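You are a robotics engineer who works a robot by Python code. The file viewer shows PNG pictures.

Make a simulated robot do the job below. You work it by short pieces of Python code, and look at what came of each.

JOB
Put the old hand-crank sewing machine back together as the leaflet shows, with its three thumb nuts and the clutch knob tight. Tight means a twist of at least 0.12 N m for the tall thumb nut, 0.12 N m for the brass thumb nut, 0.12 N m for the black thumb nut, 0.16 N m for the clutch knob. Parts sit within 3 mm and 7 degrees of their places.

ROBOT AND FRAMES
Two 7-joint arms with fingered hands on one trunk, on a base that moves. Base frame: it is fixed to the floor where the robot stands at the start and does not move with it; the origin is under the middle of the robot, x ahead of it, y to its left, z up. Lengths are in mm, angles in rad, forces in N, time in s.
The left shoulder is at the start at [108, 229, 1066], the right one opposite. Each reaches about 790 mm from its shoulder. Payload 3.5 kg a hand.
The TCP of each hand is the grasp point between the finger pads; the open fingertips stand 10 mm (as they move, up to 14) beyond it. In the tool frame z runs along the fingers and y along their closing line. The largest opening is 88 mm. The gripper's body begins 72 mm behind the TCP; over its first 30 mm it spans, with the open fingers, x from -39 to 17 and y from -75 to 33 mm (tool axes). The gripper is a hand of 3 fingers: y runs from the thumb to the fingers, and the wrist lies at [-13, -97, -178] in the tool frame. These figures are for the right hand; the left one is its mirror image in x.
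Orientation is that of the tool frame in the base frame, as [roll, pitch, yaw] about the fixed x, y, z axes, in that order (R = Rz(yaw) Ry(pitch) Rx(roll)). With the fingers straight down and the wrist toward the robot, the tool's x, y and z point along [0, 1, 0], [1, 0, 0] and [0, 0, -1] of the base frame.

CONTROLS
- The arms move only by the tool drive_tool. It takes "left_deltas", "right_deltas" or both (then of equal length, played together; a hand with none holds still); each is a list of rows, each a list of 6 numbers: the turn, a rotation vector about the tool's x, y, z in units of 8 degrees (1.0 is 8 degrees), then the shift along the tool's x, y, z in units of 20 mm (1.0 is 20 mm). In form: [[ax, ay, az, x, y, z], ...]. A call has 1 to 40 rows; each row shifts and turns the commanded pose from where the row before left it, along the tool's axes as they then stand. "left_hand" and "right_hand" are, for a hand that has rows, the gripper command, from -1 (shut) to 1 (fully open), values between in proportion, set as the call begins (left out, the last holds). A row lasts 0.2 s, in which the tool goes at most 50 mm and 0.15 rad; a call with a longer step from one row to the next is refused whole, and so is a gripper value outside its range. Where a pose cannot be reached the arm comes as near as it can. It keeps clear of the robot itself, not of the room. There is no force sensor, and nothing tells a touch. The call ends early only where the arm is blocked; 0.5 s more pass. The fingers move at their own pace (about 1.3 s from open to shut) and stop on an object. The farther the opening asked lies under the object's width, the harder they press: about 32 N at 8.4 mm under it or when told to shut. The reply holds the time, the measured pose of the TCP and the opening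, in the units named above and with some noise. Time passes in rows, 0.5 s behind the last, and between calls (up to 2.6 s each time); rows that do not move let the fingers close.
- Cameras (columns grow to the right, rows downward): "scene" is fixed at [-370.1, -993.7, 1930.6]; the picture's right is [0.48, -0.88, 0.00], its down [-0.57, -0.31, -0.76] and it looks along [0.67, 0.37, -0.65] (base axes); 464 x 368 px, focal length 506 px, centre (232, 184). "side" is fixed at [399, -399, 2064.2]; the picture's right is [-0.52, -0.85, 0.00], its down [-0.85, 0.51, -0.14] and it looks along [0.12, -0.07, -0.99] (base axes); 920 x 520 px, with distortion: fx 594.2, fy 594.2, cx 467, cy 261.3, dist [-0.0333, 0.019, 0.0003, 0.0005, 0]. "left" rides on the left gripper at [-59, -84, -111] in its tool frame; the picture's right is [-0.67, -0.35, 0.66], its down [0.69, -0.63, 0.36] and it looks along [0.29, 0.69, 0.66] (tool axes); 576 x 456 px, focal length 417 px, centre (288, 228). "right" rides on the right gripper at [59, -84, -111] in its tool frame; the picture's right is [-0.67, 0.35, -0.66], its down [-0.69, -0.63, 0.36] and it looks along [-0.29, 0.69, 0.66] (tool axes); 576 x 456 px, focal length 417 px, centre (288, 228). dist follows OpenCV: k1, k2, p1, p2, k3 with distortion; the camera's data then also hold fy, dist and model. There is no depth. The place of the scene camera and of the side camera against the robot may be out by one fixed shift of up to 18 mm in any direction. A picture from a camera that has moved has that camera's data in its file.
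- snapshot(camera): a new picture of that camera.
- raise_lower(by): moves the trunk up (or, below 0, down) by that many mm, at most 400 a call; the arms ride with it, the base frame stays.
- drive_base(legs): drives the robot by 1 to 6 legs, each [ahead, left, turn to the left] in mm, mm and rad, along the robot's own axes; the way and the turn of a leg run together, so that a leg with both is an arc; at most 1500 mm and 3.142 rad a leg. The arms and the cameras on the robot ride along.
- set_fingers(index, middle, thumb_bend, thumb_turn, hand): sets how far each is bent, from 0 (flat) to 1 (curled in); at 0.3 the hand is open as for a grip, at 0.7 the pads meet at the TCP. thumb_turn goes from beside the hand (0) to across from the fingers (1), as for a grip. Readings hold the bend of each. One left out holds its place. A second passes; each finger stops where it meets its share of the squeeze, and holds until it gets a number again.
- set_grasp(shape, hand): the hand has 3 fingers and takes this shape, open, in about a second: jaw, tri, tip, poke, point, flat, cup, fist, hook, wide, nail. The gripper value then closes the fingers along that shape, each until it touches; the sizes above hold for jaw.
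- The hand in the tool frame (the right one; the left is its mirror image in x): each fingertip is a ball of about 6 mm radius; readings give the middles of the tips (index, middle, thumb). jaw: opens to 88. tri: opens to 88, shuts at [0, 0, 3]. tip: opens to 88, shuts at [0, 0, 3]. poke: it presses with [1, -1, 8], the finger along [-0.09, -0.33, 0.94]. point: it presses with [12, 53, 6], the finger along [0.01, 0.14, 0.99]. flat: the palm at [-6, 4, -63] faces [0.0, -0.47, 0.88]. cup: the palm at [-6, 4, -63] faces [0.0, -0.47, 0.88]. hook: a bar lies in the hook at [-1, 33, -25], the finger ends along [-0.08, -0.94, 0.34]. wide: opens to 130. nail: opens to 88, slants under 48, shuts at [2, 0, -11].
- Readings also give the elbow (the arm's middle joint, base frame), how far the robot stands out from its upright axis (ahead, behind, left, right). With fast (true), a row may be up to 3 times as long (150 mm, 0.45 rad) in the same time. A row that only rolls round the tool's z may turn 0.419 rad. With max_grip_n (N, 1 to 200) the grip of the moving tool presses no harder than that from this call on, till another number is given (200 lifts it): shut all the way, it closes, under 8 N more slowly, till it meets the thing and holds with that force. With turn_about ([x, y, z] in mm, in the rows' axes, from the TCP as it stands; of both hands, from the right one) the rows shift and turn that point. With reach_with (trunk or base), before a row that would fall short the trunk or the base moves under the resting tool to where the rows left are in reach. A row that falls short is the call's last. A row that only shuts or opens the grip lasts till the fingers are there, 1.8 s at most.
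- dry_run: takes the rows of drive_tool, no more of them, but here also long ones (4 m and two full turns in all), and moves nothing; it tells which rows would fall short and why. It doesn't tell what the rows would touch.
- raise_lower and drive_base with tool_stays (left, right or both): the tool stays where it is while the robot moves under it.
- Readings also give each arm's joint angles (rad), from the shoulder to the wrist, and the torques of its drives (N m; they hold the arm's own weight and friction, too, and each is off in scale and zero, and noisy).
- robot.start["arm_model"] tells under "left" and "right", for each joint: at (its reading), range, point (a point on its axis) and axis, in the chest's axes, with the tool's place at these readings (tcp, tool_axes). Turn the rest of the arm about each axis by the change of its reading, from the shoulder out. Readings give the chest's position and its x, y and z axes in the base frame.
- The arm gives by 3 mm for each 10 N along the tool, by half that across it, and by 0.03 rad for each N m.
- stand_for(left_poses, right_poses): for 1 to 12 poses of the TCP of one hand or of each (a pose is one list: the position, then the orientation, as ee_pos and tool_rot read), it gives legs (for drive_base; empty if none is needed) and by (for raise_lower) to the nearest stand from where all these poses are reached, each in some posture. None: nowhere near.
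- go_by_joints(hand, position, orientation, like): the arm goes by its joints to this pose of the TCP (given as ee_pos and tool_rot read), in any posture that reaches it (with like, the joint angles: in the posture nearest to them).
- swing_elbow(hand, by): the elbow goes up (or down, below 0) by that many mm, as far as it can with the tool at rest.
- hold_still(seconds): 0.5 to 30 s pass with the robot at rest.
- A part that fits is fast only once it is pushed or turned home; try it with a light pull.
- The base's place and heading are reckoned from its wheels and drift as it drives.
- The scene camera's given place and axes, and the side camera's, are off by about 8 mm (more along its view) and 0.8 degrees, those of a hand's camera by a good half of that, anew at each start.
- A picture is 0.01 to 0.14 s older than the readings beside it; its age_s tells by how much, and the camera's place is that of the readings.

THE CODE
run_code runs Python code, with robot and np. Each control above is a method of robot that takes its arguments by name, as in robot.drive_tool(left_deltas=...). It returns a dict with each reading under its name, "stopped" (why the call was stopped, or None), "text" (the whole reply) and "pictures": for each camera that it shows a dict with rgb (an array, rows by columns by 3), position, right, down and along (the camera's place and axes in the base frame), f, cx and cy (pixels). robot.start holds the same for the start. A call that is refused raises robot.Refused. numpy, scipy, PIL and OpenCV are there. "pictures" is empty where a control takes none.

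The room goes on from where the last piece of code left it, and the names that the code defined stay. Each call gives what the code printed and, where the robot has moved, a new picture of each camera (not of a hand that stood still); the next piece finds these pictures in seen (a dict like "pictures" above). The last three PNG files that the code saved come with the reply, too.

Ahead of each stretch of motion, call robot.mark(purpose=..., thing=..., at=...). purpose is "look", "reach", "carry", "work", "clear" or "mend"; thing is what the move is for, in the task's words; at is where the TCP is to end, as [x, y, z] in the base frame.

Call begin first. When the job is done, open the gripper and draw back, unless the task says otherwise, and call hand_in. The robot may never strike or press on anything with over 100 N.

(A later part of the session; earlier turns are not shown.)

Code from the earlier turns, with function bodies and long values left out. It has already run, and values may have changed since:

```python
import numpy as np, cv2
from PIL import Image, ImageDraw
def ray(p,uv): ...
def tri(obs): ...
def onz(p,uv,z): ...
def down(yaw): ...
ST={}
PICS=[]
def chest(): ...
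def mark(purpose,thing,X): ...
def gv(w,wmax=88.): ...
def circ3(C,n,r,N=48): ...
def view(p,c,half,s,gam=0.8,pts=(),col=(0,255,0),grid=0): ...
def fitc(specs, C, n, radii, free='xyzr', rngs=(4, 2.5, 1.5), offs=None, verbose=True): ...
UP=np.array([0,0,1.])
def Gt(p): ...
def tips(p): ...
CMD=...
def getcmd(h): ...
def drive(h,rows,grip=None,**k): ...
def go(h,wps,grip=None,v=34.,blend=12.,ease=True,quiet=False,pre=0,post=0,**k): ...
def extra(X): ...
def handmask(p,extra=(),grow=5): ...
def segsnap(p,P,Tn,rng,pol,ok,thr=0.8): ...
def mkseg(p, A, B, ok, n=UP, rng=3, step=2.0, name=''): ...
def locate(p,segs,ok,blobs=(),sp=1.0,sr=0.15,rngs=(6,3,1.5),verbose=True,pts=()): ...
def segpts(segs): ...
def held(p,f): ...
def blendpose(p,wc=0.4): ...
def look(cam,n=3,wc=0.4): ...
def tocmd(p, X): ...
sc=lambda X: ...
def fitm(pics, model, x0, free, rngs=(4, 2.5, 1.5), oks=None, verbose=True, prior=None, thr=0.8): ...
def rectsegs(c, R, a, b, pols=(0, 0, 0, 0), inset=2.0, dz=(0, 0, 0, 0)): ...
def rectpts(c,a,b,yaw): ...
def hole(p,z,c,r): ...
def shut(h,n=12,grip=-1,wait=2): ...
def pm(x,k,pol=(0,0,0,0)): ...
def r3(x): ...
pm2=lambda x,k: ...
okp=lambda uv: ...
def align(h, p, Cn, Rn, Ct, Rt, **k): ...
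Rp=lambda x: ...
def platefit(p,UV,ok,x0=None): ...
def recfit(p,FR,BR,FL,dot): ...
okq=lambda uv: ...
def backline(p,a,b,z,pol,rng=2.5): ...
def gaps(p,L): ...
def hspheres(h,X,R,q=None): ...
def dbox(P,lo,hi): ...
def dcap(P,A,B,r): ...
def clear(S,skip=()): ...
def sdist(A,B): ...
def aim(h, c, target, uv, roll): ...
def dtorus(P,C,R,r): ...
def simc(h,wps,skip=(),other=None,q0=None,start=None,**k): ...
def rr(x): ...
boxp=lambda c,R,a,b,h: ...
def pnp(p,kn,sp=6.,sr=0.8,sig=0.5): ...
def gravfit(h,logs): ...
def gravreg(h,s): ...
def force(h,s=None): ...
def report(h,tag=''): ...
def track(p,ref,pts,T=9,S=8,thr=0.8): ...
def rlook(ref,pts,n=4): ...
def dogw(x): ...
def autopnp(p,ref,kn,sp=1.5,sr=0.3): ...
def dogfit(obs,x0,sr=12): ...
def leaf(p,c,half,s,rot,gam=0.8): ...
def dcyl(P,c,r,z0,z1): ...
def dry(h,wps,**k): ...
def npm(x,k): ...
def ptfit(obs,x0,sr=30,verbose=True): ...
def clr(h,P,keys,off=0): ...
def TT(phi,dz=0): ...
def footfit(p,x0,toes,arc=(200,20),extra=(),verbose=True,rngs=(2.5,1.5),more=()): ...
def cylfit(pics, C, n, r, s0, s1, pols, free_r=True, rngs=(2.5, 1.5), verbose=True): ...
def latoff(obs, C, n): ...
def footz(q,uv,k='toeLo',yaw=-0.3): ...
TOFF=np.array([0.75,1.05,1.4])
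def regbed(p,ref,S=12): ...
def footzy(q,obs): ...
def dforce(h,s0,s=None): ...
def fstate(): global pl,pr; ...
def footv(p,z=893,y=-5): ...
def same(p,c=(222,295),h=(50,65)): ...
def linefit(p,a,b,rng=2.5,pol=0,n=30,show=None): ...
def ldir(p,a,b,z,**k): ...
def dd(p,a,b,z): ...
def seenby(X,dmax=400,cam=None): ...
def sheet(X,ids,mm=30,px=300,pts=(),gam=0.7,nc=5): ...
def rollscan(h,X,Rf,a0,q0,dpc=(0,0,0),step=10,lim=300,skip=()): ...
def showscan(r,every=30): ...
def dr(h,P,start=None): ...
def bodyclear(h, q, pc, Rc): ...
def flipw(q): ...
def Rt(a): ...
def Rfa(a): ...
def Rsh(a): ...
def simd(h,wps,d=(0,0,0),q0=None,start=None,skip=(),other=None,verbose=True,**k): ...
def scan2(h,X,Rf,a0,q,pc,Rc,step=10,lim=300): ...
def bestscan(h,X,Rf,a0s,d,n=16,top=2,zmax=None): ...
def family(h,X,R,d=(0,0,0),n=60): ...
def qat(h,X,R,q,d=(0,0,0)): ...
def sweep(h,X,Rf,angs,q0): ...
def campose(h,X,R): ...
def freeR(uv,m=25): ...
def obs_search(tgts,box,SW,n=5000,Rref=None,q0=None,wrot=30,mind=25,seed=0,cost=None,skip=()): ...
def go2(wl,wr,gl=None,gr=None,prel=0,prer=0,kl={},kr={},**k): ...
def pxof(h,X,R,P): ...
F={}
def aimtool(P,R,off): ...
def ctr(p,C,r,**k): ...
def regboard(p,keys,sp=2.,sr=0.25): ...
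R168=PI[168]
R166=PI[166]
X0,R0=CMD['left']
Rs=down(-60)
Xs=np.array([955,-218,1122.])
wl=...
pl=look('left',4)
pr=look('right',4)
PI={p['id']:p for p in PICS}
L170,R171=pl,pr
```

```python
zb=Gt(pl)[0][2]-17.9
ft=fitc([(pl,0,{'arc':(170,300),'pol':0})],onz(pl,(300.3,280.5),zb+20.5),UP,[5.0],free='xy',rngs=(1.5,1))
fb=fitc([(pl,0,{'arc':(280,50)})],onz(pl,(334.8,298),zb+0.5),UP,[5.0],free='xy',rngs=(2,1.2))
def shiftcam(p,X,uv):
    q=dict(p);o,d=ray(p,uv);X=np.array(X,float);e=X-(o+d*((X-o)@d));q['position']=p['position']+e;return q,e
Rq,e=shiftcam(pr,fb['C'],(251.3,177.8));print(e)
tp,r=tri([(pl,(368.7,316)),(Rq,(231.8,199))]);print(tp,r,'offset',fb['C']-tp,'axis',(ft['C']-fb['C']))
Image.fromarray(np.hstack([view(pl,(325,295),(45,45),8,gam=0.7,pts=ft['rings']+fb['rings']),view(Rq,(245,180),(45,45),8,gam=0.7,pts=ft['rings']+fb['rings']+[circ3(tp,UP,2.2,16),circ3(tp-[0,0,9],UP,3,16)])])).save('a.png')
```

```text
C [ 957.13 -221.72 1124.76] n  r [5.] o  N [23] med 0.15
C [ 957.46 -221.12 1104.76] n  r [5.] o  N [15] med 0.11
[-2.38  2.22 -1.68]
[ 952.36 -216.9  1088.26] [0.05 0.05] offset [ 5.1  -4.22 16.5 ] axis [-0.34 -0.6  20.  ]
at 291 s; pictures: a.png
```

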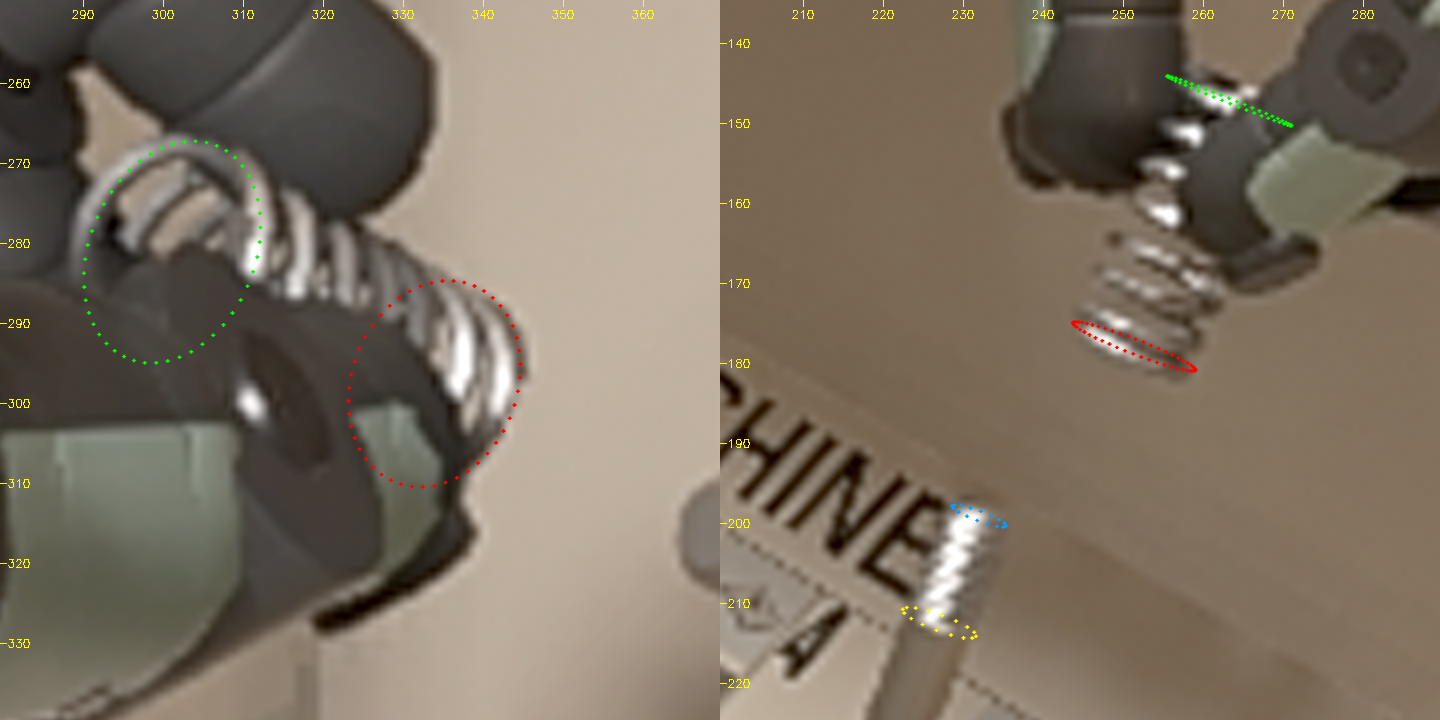

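```python
X0,R0=CMD['left']
go('left',[(X0+[-4.3,3.6,-7],None),(X0+[-5.0,4.3,-14.5],None)],v=8,blend=3)
pl=look('left',3);pr=look('right',3);print(ST['left_fingertips'])
dX=Gt(pl)[0]-Gt(L170)[0]
Rq=dict(pr);Rq['position']=R171['position']+e;Rq['right'],Rq['down'],Rq['along']=R171['right'],R171['down'],R171['along']
Image.fromarray(np.hstack([view(pl,(335,300),(45,45),8,gam=0.7,pts=[ft['rings'][0]+dX,fb['rings'][0]+dX,circ3(tp,UP,2.2,16),circ3(tp-[0,0,9],UP,3,16),circ3(tp-[0,0,30],UP,3,16)]),view(Rq,(235,195),(30,30),12,gam=0.7,pts=[ft['rings'][0]+dX,fb['rings'][0]+dX,circ3(tp,UP,2.2,16),circ3(tp-[0,0,9],UP,3,16)])])).save('a.png');print(dX,fb['C']+dX-tp)
```

```text
left t 292.3 cmd [ 950.  -213.7 1107.5] rd [ 1.4 -0.6  1. ] G [ 1.4 -0.9 -1.2] rot [-0.1 -0.   0.2] w 1.5 F [-0.1 -0.   0.6] t567 [ 0.06 -0.05 -0.05]
[[-8.7, 9.0, 3.8], [8.5, 4.8, 3.4], [-0.7, -5.6, 2.3]]
[ -5.24   3.9  -14.72] [-0.13 -0.32  1.78]
at 292 s; pictures: scene, left, side, a.png
```

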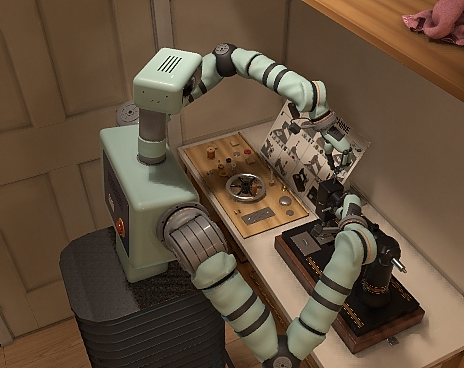

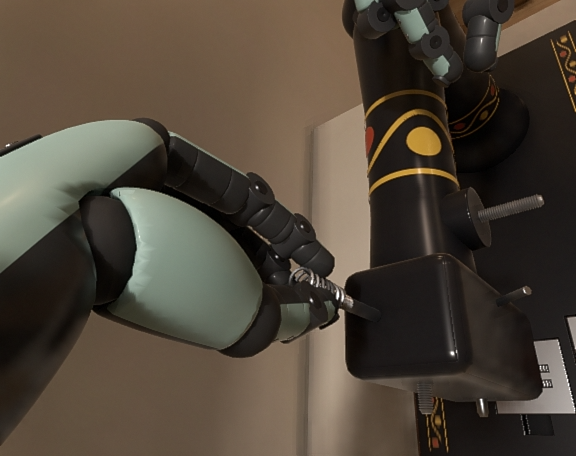

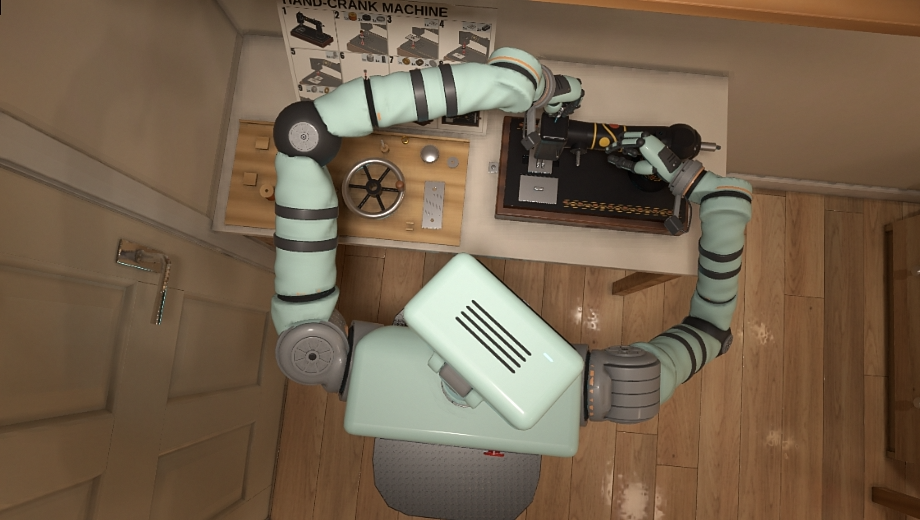

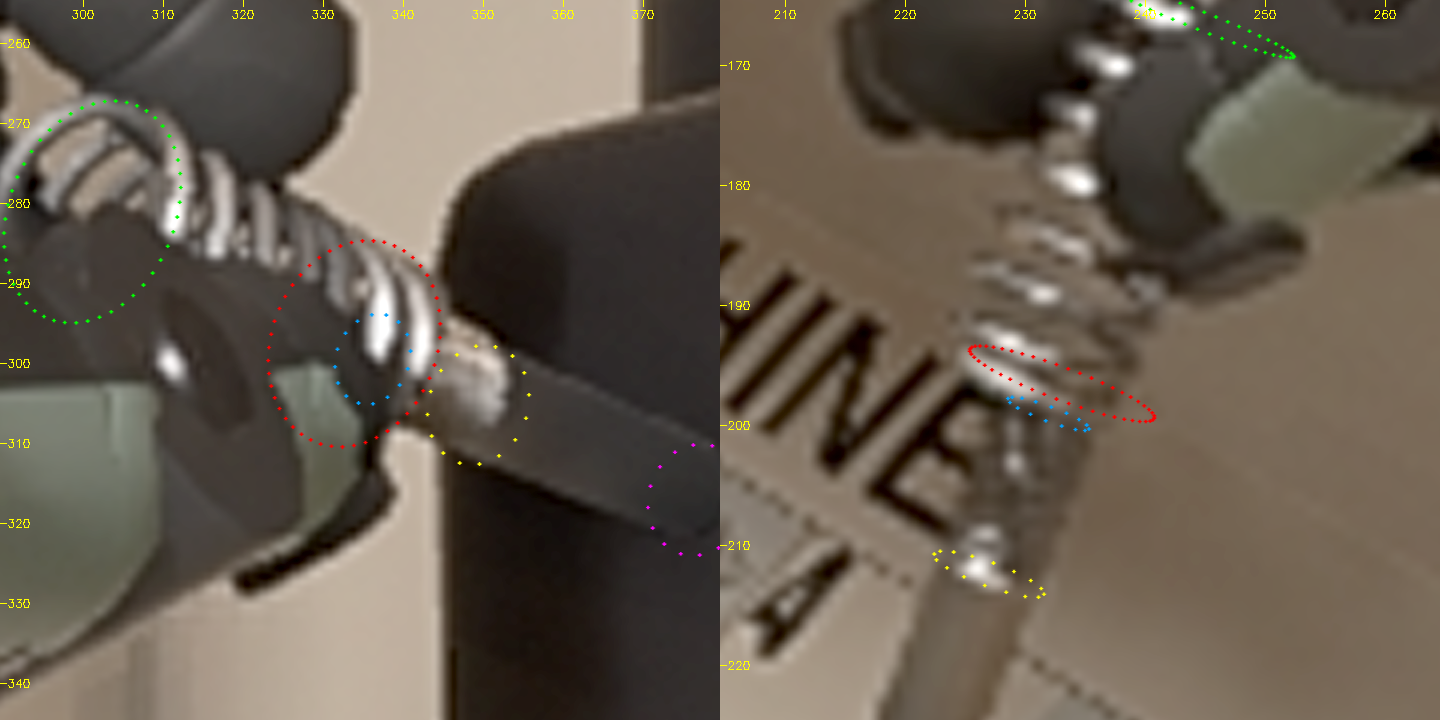

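```python
X0,R0=CMD['left']
go('left',[(X0+[0.4,-0.5,-3],None),(X0+[0.5,-0.4,-27],None)],v=5,blend=2)
pl=look('left',3);pr=look('right',3);print(ST['left_fingertips'])
Image.fromarray(np.hstack([view(pl,(325,295),(45,45),8,gam=0.7),view(pr,(225,220),(36,36),10,gam=0.7)])).save('a.png')
```

```text
left t 294.6 cmd [ 950.5 -214.1 1080.5] rd [ 0.8 -0.6  0.6] G [ 1.9 -0.4  1.4] rot [-0.1 -0.1  0.2] w 1.6 F [1.2 1.8 1.8] t567 [0.27 0.21 0.09]
     elb [ 815.  146. 1273.] q [ 2.03  0.59 -1.49  1.5   2.   -1.    0.63]
[[-8.1, 8.6, 2.3], [8.5, 4.8, 3.4], [-0.7, -5.6, 2.3]]
at 295 s; pictures: scene, left, side, a.png
```

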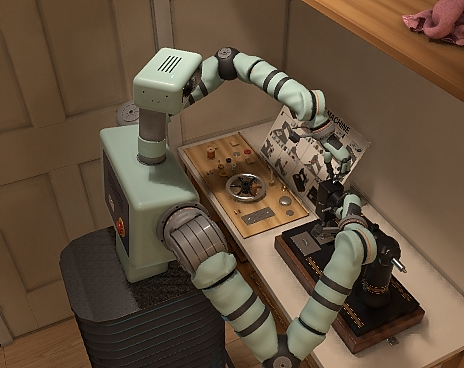

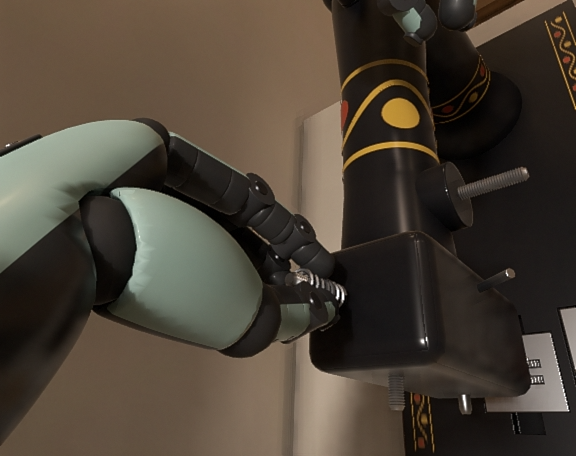

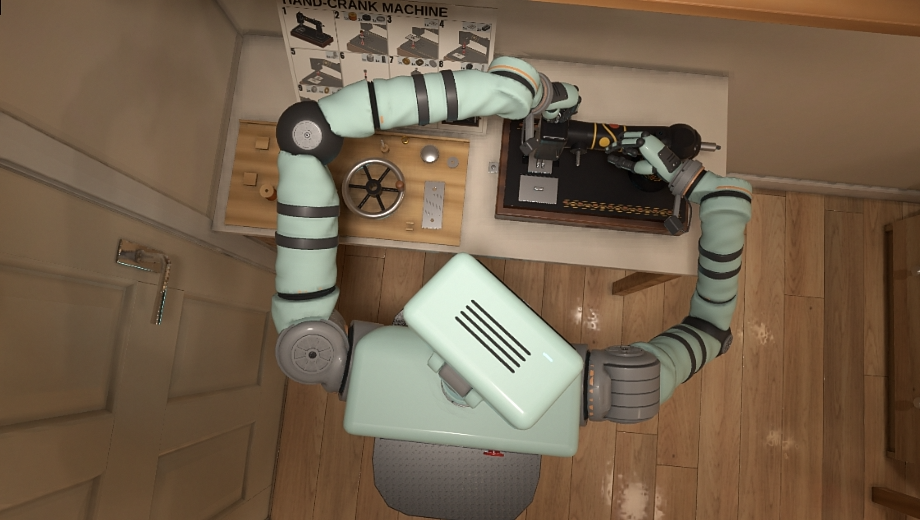

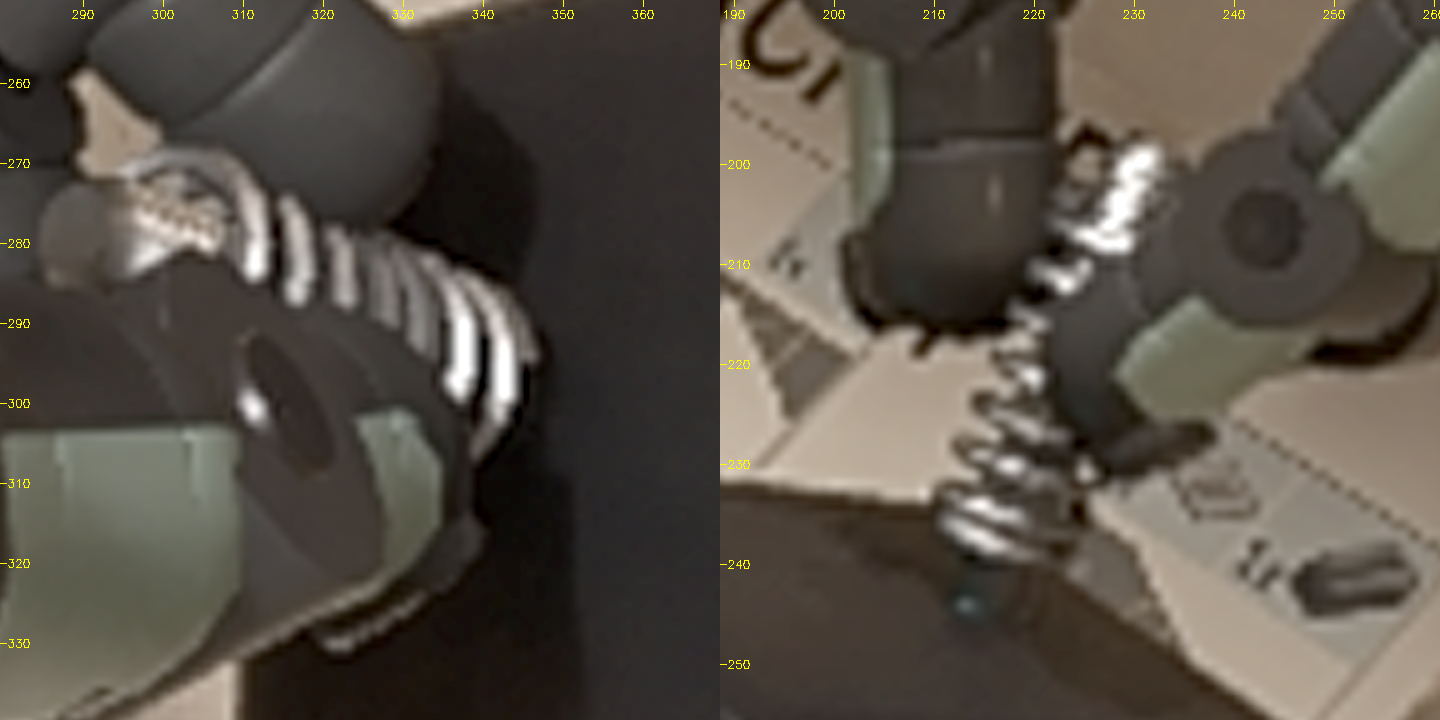

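```python
X0,R0=CMD['left']
mark('clear','presser spring',X0+[0,0,40])
go('left',[(X0+[0,0,-3],None)],v=4,quiet=True)
drive('left',[[0]*6],gv(32));print(ST['left_width'])
Rg=down(20);NT=F['tall']['C']
Xg=aimtool([NT[0],NT[1],799],Rg,(1.2,1.3,4.4));Xc=Xg-np.array([2,-0.8,0]);print(Xc)
wl=[(X0+[0,0,38],R0),(np.array([940,-140,1135.]),down(-50)),(np.array([890,100,1040.]),down(-12)),(Xc+[0,-10,95],down(17)),(Xc+[0,0,50],Rg),(Xc+[0,0,24],Rg)]
P,Q=simd('left',wl,skip=('pspring','tall'))
mark('reach','tall thumb nut',Xc)
go('left',wl)
pl=look('left',4);pr=look('right',4);PI={p['id']:p for p in PICS};print(pl['id'],pr['id'],ST['left_fingertips'])
Image.fromarray(view(pr,(225,220),(36,36),10,gam=0.7)).save('a.png')
```

```text
31.8
[883.55 262.84 803.4 ]
left rows 22 err 0.2 dq 0.12 m 0.1 min|q6| 1.01 q [ 1.53  1.53 -2.07  2.2   0.69 -1.06  2.27] elb [ 665.  406. 1207.] 
    clear [(16.4, 'head', 0, 0), (26.2, 'door', 19, 18), (29.2, 'board', 0, 21)] 
left t 302.0 cmd [883.5 262.8 827.4] rd [ 2.3 -0.1  1. ] G [ 2.  -1.1  1.1] rot [ 0.1 -0.1  0. ] w 32.0 F [-0.7  0.3  1.3] t567 [0.03 0.02 0.  ]
     elb [ 662.  408. 1206.] q [ 1.53  1.55 -2.07  2.21  0.7  -1.07  2.26]
176 177 [[-8.1, 22.1, 2.9], [7.4, 21.5, 2.8], [0.5, -21.6, 2.6]]
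at 302 s; pictures: scene, left, side, a.png
```

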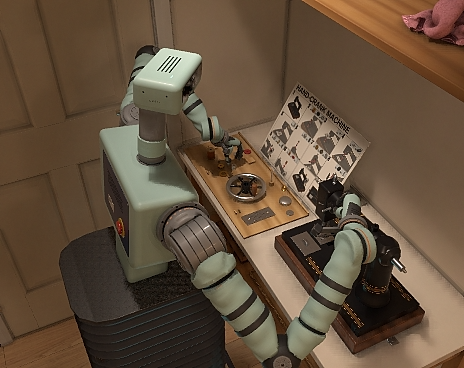

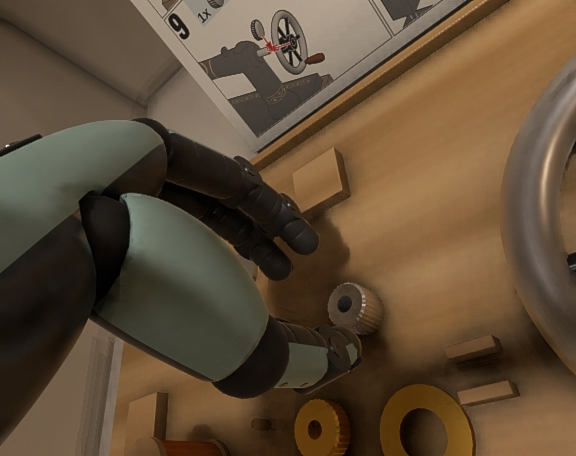

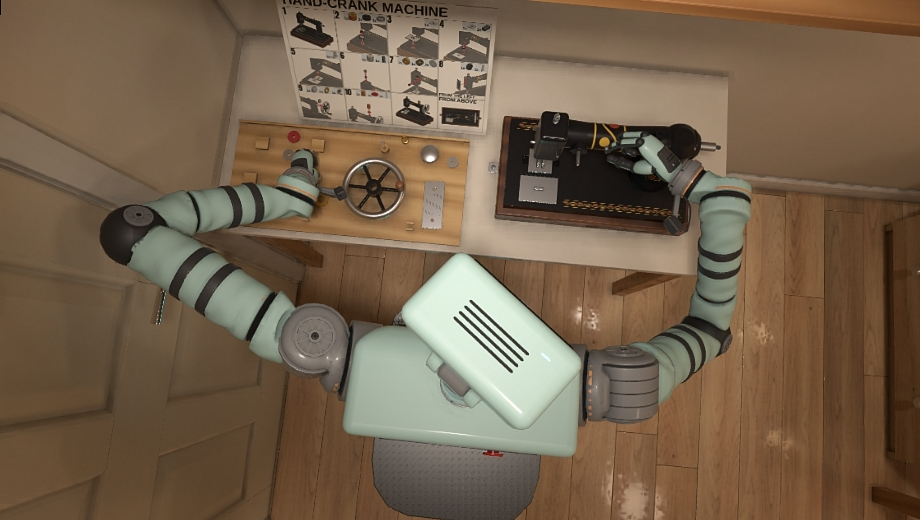

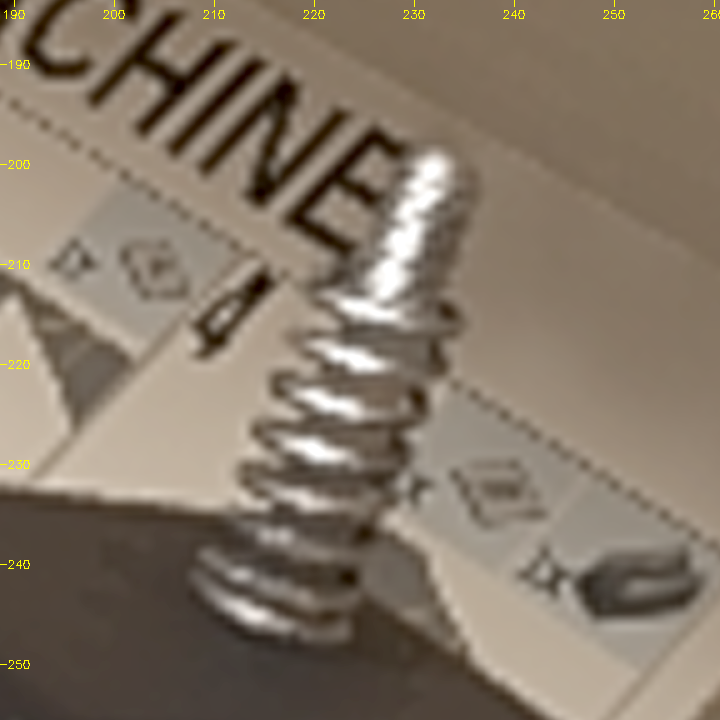

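```python
L176=pl
regboard(pl,['tall','brass'],sp=1.5,sr=0.15)
X,R=Gt(pl);print(X-CMD['left'][0])
wsh=fitc([(pl,0,{'arc':(150,30)})],onz(pl,(425,432),791.2),UP,[17],free='xyr',rngs=(5,3,1.5))
wsi=fitc([(pl,0,{'arc':(150,30)})],wsh['C'],UP,[8.5],free='r',rngs=(5,3,1.5))
Image.fromarray(view(pl,(350,305),(45,45),10,gam=0.7,pts=[circ3(NT,UP,3.3,24),circ3(NT,UP,8.2,24),circ3(NT-[0,0,15.2],UP,9,24),[t+R@TOFF for t in tips(pl)]])).save('a.png')
```

```text
e [-0.87  0.51 -0.93  0.01  0.01 -0.11] [[0.2, 0.0], [-0.3, 0.0]]
[0.4  0.11 1.65]
C [838.34 251.51 791.2 ] n  r [16.17] o  N [44] med 0.09
C [838.34 251.51 791.2 ] n  r [8.42] o  N [47] med 0.1
at 302 s; pictures: a.png
```

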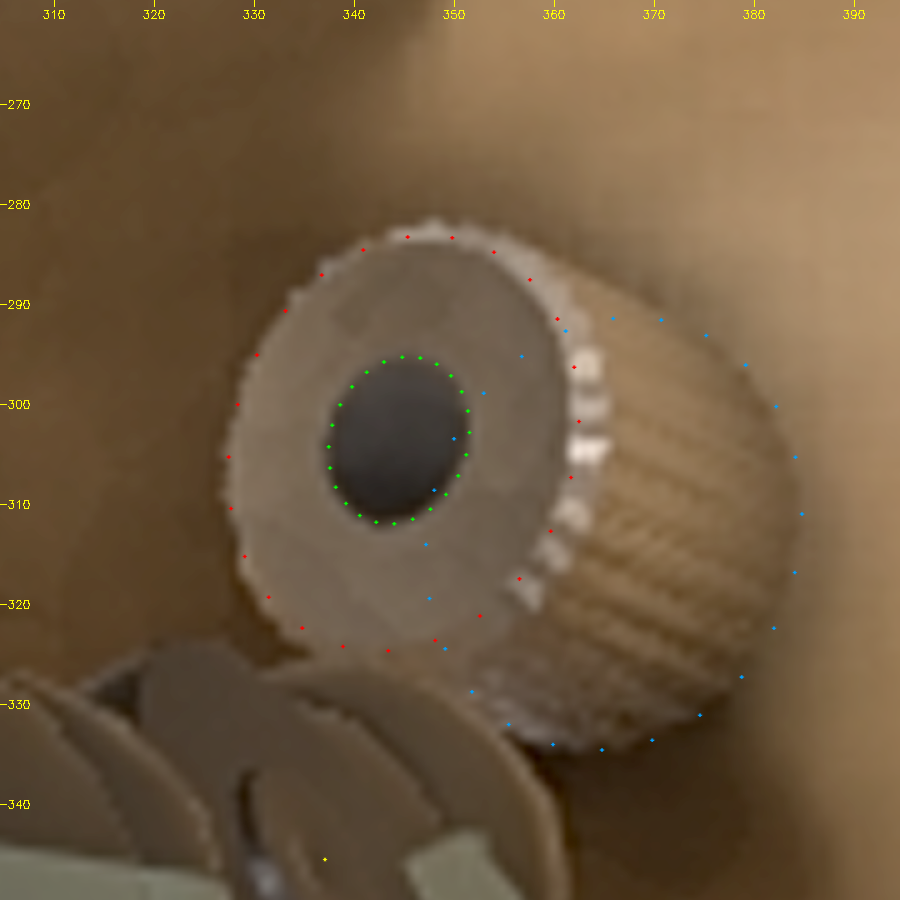

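```python
Xg=aimtool([NT[0],NT[1],799],Rg,(0.75,2.2,4.4));Xc=tocmd(L176,Xg)
go('left',[(Xc+[0,0,13],Rg),(Xc,Rg)],v=8,blend=3)
shut('left',10)
pl=look('left',3);L178=pl
X,R=Gt(pl);print(X-Xg);T_=[t+R@TOFF for t in tips(pl)]
Image.fromarray(view(pl,(315,290),(50,50),9,gam=0.7,pts=[circ3(NT,UP,3.3,24),circ3(NT,UP,8.2,24),circ3(NT-[0,0,15.2],UP,9,24),T_])).save('a.png')
```

```text
left t 303.5 cmd [884.1 262.  801.7] rd [ 1.2 -0.8  0.7] G [ 1.8  0.5 -0.5] rot [-0.1 -0.1  0. ] w 32.0 F [-0.6 -0.1  1.4] t567 [ 0.01  0.   -0.02]
     elb [ 679.  400. 1191.] q [ 1.45  1.49 -2.05  2.16  0.62 -1.06  2.33]
width 12.2 [[-6.4, 9.7, 3.5], [6.9, 12.0, 2.9], [0.2, -11.9, 2.7]] t 305.2
[ 0.45 -0.14 -1.6 ]
at 305 s; pictures: scene, left, side, a.png
```

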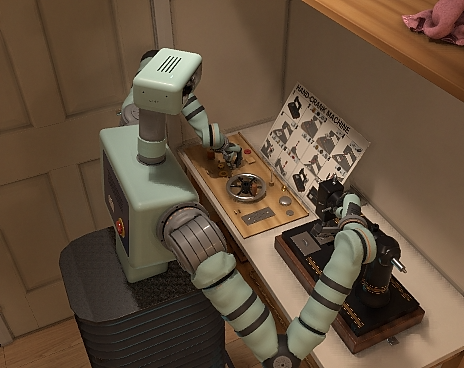

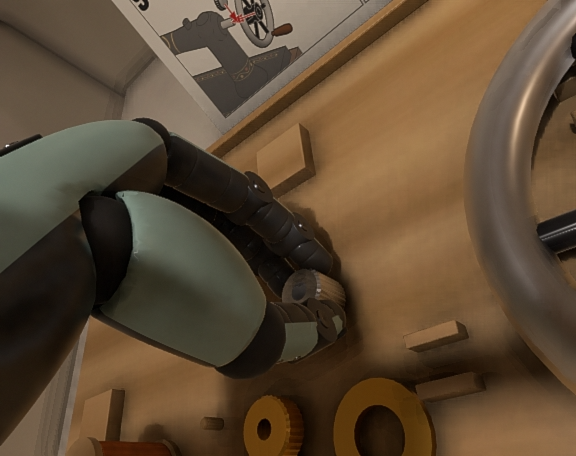

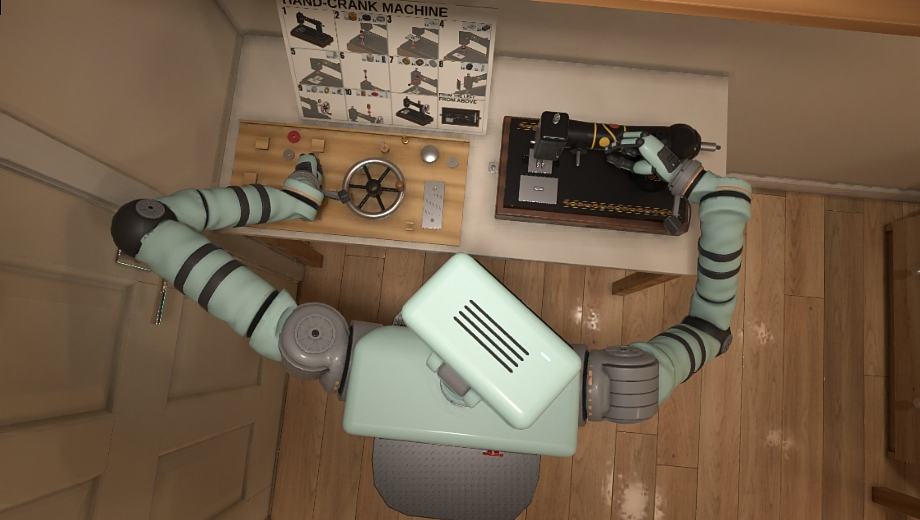

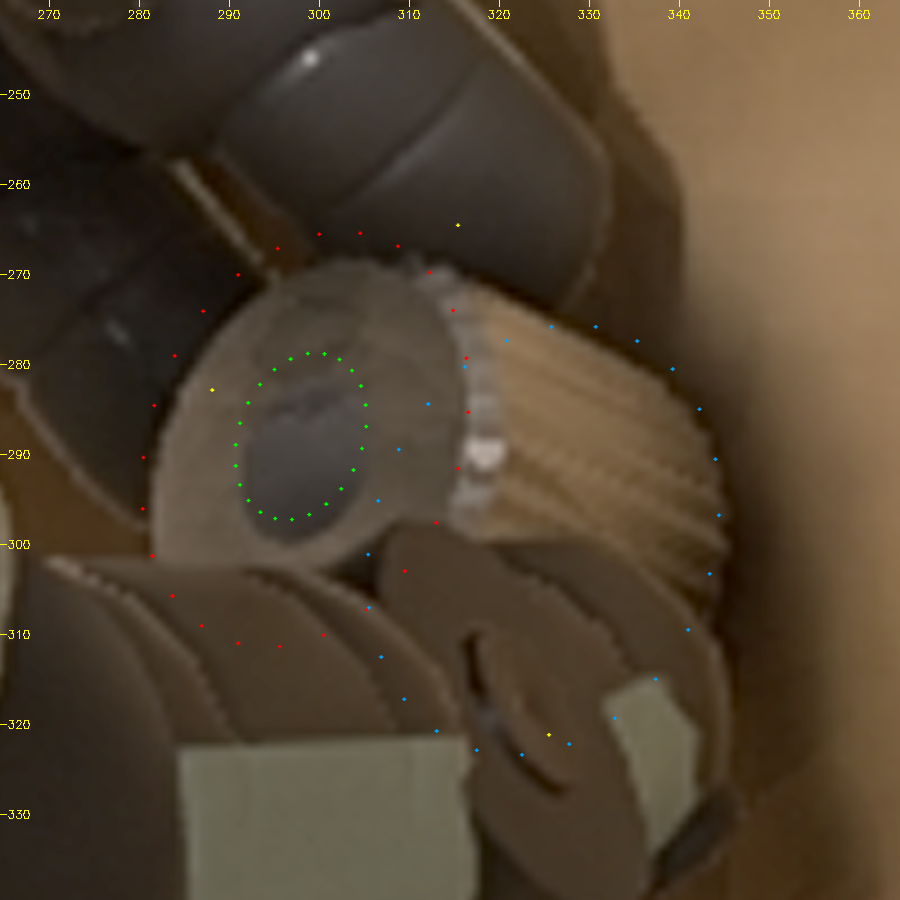

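```python
X0,R0=CMD['left'];Rs=down(25);TIP=np.array([952.4,-216.9,1088.3])
Xs=aimtool(TIP+[0,0,13],Rs,(0.75,1.8,13.4))-[1.5,0,0]
wl=[(X0+[0,0,50],R0),(X0+[5,-30,130],down(15)),(np.array([900,80,1050.]),down(10)),(np.array([940,-140,1135.]),down(20)),(Xs+[0,0,14],Rs),(Xs,Rs)]
P,Q=simd('left',wl,skip=('pspring','board','table','tall'),other=hspheres('right',*CMD['right'],np.array(ST['right_joint angles'])))
r=scan2('left',Xs-[0,0,18],down,25,Q[-1],*chest());print(min(r),max(r));print([(k,r[k][0].round(1).tolist()) for k in list(r)[::4]])
Pd=[w for w in wl]+[(Xs-[0,0,18],down(a)) for a in list(range(25,-126,-15))+list(range(-110,36,15))]
print(len(Pd),dr('left',Pd)['text'][:600])
```

```text
left rows 22 err 0.1 dq 0.17 m 0.12 min|q6| 1.06 q [ 2.4   0.22 -1.77  1.19  2.3  -1.77  2.36] elb [ 753.   17. 1336.] 
    clear [(23.6, 'brass', 1, 0), (28.6, 'door', 19, 3)] other 67
-125 55
[(-125, [1.9, 0.2, -1.0, 0.7, 2.7, -2.0, -0.5]), (-85, [1.8, 0.5, -1.1, 1.3, 2.2, -1.4, 0.1]), (-45, [2.0, 0.5, -1.4, 1.5, 1.8, -1.2, 1.1]), (-5, [2.2, 0.4, -1.6, 1.5, 1.9, -1.5, 1.9]), (35, [2.4, 0.1, -1.8, 1.1, 2.4, -1.8, 2.5])]
27 every row is in reach
left fingertips at the last pose, as now bent (base frame): [[650.0, -745.0, 1094.0], [654.0, -731.0, 1094.0], [630.0, -734.0, 1095.0]]
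at 305 s; pictures: scene, side
```

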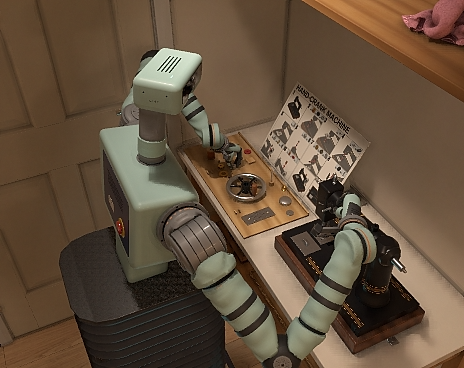

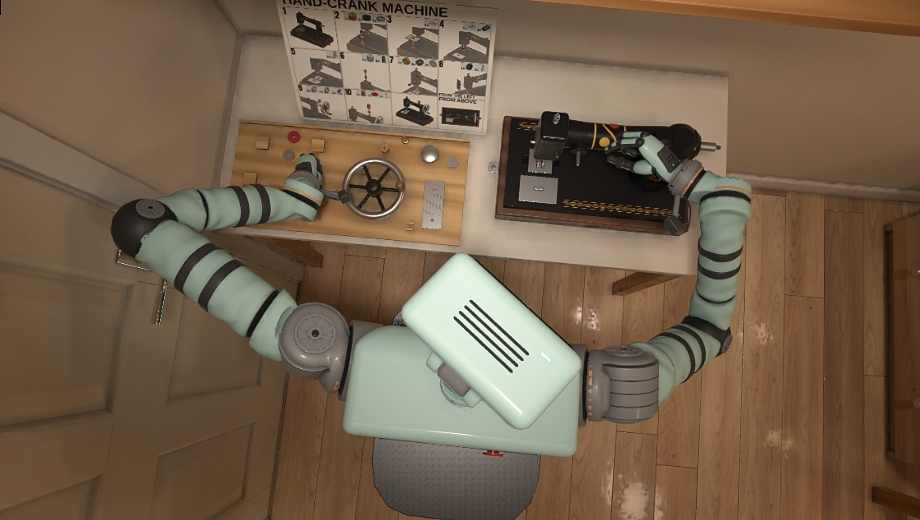

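```python
Rs=down(38);Xs=aimtool(TIP+[0,0,13],Rs,(0.75,1.8,13.4))-[1.5,0,0]
wl=[(X0+[0,0,50],R0),(X0+[5,-30,130],down(18)),(np.array([900,80,1050.]),down(18)),(np.array([940,-140,1135.]),down(32)),(Xs+[0,0,14],Rs),(Xs,Rs)]
P,Q=simd('left',wl,skip=('pspring','board','table','tall'),other=hspheres('right',*CMD['right'],np.array(ST['right_joint angles'])))
mark('carry','tall thumb nut',Xs)
go('left',wl)
pl=look('left',4);pr=look('right',4);PI={p['id']:p for p in PICS};print(pl['id'],pr['id'],ST['left_fingertips'])
Image.fromarray(np.hstack([view(pl,(335,305),(65,60),6,gam=0.7),view(pr,(238,185),(45,45),8,gam=0.7)])).save('a.png')
```

```text
left rows 22 err 0.1 dq 0.2 m 0.12 min|q6| 1.06 q [ 2.41  0.12 -1.81  1.02  2.48 -1.93  2.54] elb [ 745.  -10. 1325.] 
    clear [(23.6, 'brass', 1, 0), (29.6, 'door', 19, 3)] other 65
left t 311.6 cmd [ 949.9 -218.6 1114.7] rd [ 0.9 -1.7 -2.4] G [ 1.3 -1.3 -2.3] rot [-0.1 -0.3 -0.4] w 10.6 F [-0.2 -0.4  0.3] t567 [-0.02 -0.02  0.  ]
     elb [ 772.    6. 1298.] q [ 2.24  0.15 -1.52  1.06  2.31 -2.21  2.74]
179 180 [[-7.7, 9.2, 2.9], [6.9, 12.0, 2.9], [0.2, -11.9, 2.7]]
at 312 s; pictures: scene, left, side, a.png
```

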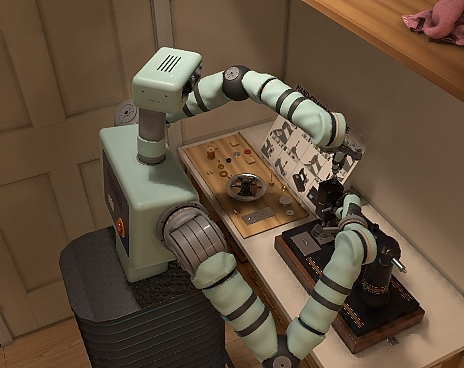

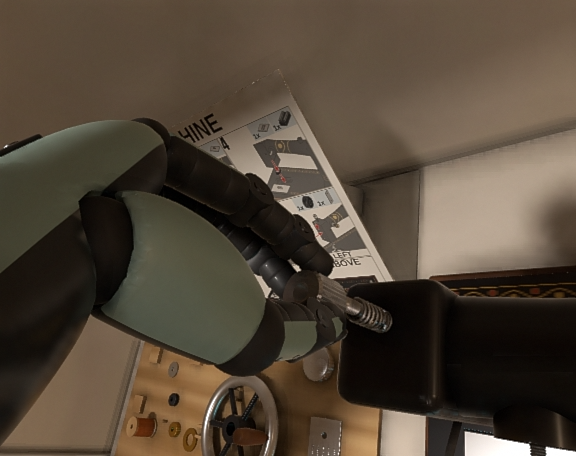

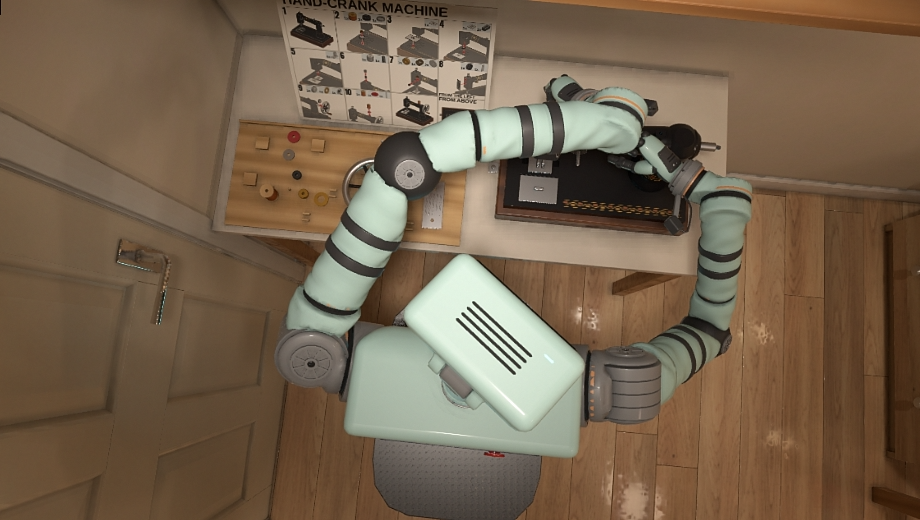

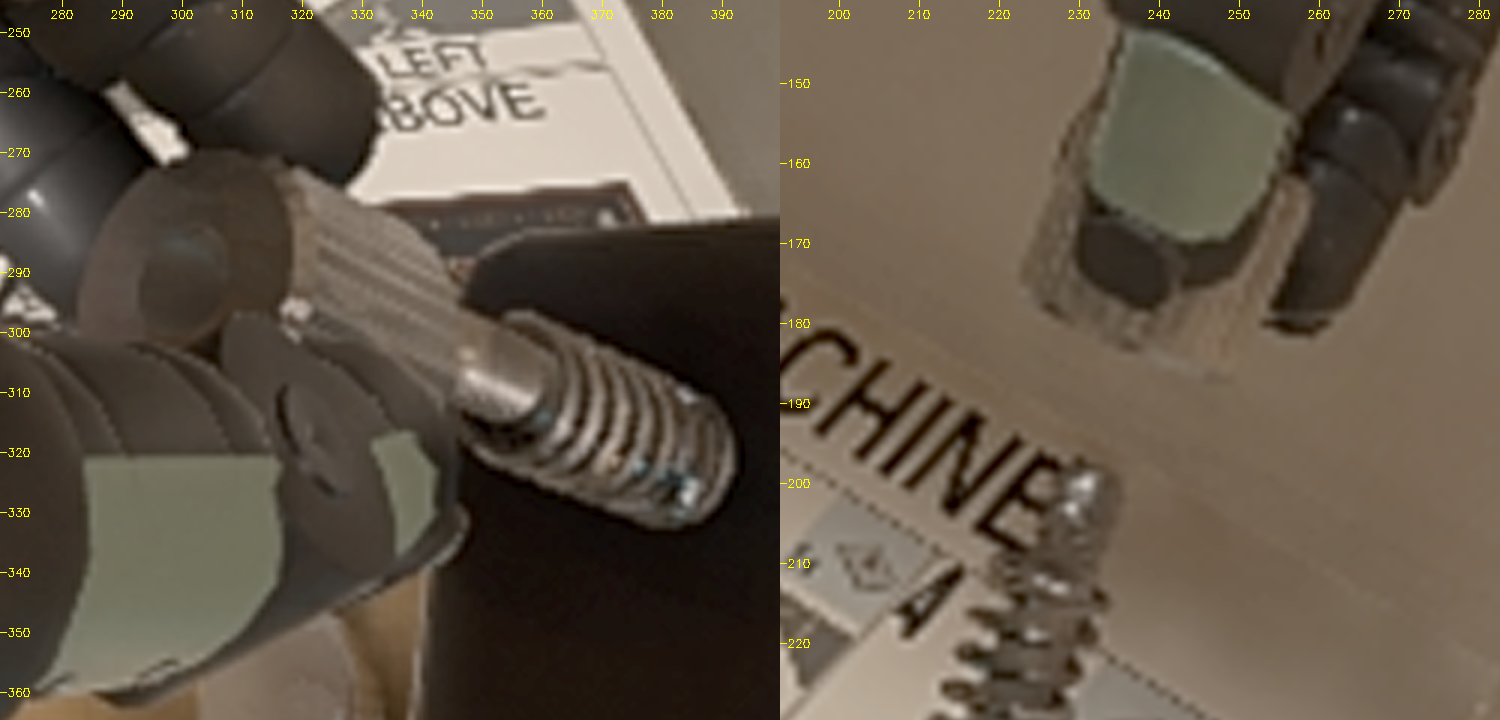

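```python
L179,R180=pl,pr
X,R=Gt(pl);print(X)
f0=fitc([(L178,0,{})],onz(L178,(298,290.5),805),UP,[3.3],free='xy',rngs=(2,1.2));X8,R8=Gt(L178);print('in hand at pick',R8.T@(f0['C']-X8))
zt=X[2]+2.4
fh=fitc([(pl,0,{})],onz(pl,(300,290),zt),UP,[3.3],free='xy',rngs=(2,1.2))
fo=fitc([(pl,0,{'arc':(170,20)})],fh['C'],UP,[8.2],free='xyr',rngs=(2,1.2))
zp=zt-16-10.4
fs=fitc([(pl,0,{'arc':(290,110)})],onz(pl,(381.5,320.5),zp-30),UP,[5.1],free='xy',rngs=(2,1.2))
f2=fitc([(pl,0,{'arc':(290,110)})],onz(pl,(355.5,307),zp-9),UP,[3.0],free='xy',rngs=(2,1.2))
Image.fromarray(view(pl,(335,300),(65,45),10,gam=0.6,pts=fh['rings']+fo['rings']+fs['rings']+f2['rings']+[circ3(fh['C']-[0,0,15.3],UP,9,36)])).save('a.png')
```

```text
[ 950.61 -219.52 1113.29]
C [885.31 263.51 805.  ] n  r [3.3] o  N [59] med 0.1
in hand at pick [ 1.3   0.81 -3.2 ]
C [ 950.61 -218.15 1115.69] n  r [3.3] o  N [67] med 0.19
C [ 950.4  -218.16 1115.69] n  r [7.98] o  N [39] med 0.13
C [ 952.66 -217.26 1059.29] n  r [5.1] o  N [35] med 0.06
C [ 953.51 -216.67 1080.29] n  r [3.] o  N [33] med 0.09
at 312 s; pictures: a.png
```

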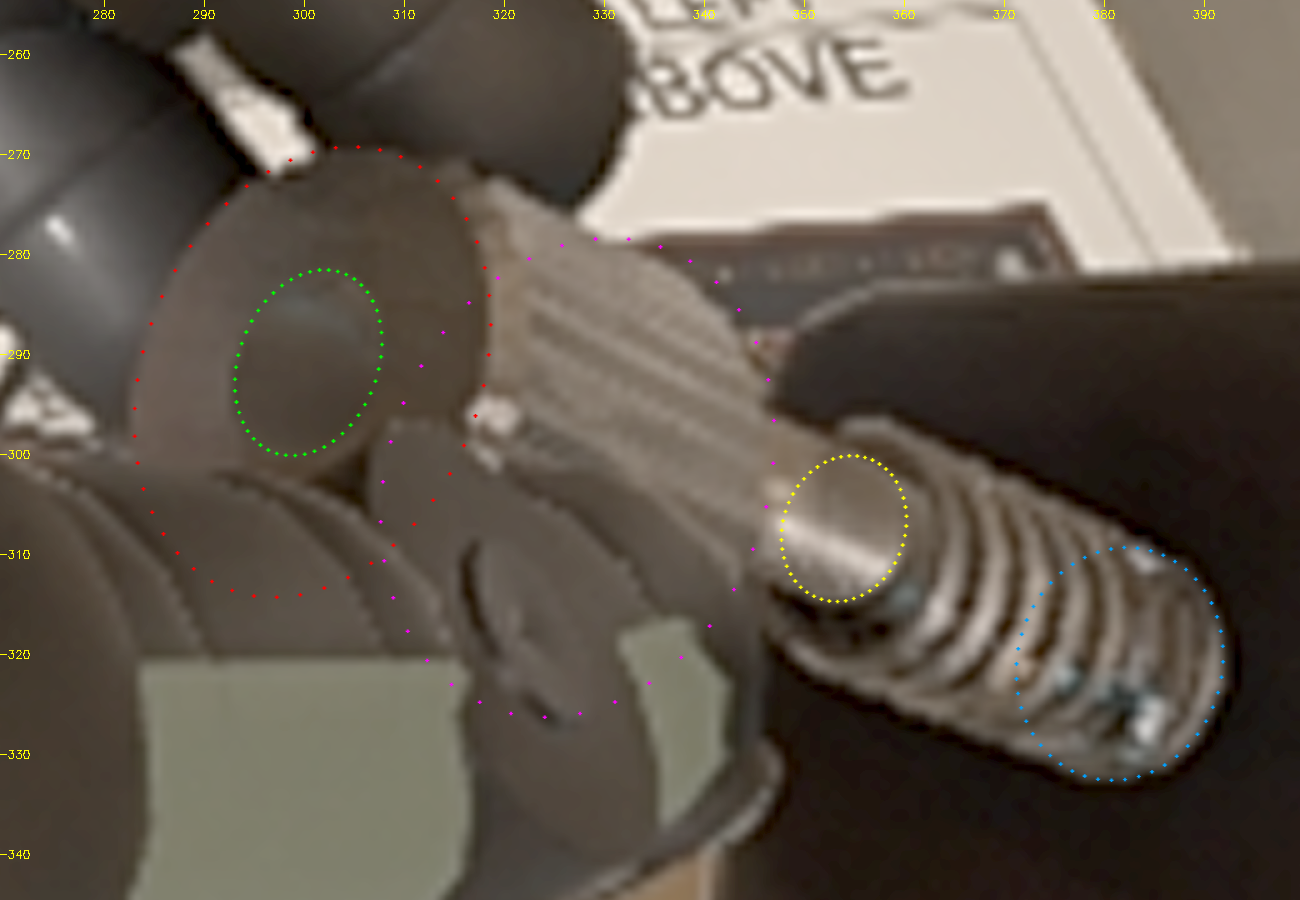

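```python
X0,R0=CMD['left']
go('left',[(X0+[3.0,1.8,-5],None),(X0+[3.1,1.9,-8.4],None)],v=5,blend=2)
pl=look('left',4);pr=look('right',5);print(ST['left_fingertips'])
X,R=Gt(pl);zt=X[2]+2.4
fh=fitc([(pl,0,{})],onz(pl,(300.3,290.6),zt),UP,[3.3],free='xy',rngs=(2,1.2))
fo=fitc([(pl,0,{'arc':(170,20)})],fh['C'],UP,[8.0],free='xy',rngs=(2,1.2))
zp=zt-16-2
fs=fitc([(pl,0,{'arc':(290,110)})],np.r_[fh['C'][:2]+[-0.8,-0.6],zp-30],UP,[5.1],free='xy',rngs=(3,2,1.2))
f2=fitc([(pl,0,{'arc':(320,60)})],np.r_[fh['C'][:2],zp-9],UP,[3.0],free='xy',rngs=(2,1.2))
Image.fromarray(np.hstack([view(pl,(335,300),(60,45),8,gam=0.6,pts=fh['rings']+fo['rings']+fs['rings']+f2['rings']+[circ3(fh['C']-[0,0,15.3],UP,9,36)]),view(pr,(232,195),(28,30),12,gam=0.9)])).save('a.png')
```

```text
left t 312.6 cmd [ 953.  -216.7 1106.3] rd [ 0.8 -1.   0.7] G [ 1.1 -0.6 -0.9] rot [-0.1 -0.2 -0.3] w 10.6 F [-0.6  0.1  1. ] t567 [-0.04  0.01  0.  ]
[[-7.7, 9.2, 2.9], [6.9, 12.0, 2.9], [0.2, -11.9, 2.7]]
C [ 953.64 -215.79 1108.63] n  r [3.3] o  N [67] med 0.16
C [ 953.41 -215.81 1108.63] n  r [8.] o  N [37] med 0.14
C [ 952.91 -217.19 1060.63] n  r [5.1] o  N [26] med 0.2
C [ 954.12 -216.04 1081.63] n  r [3.] o  N [13] med 0.36
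at 313 s; pictures: scene, left, side, a.png
```

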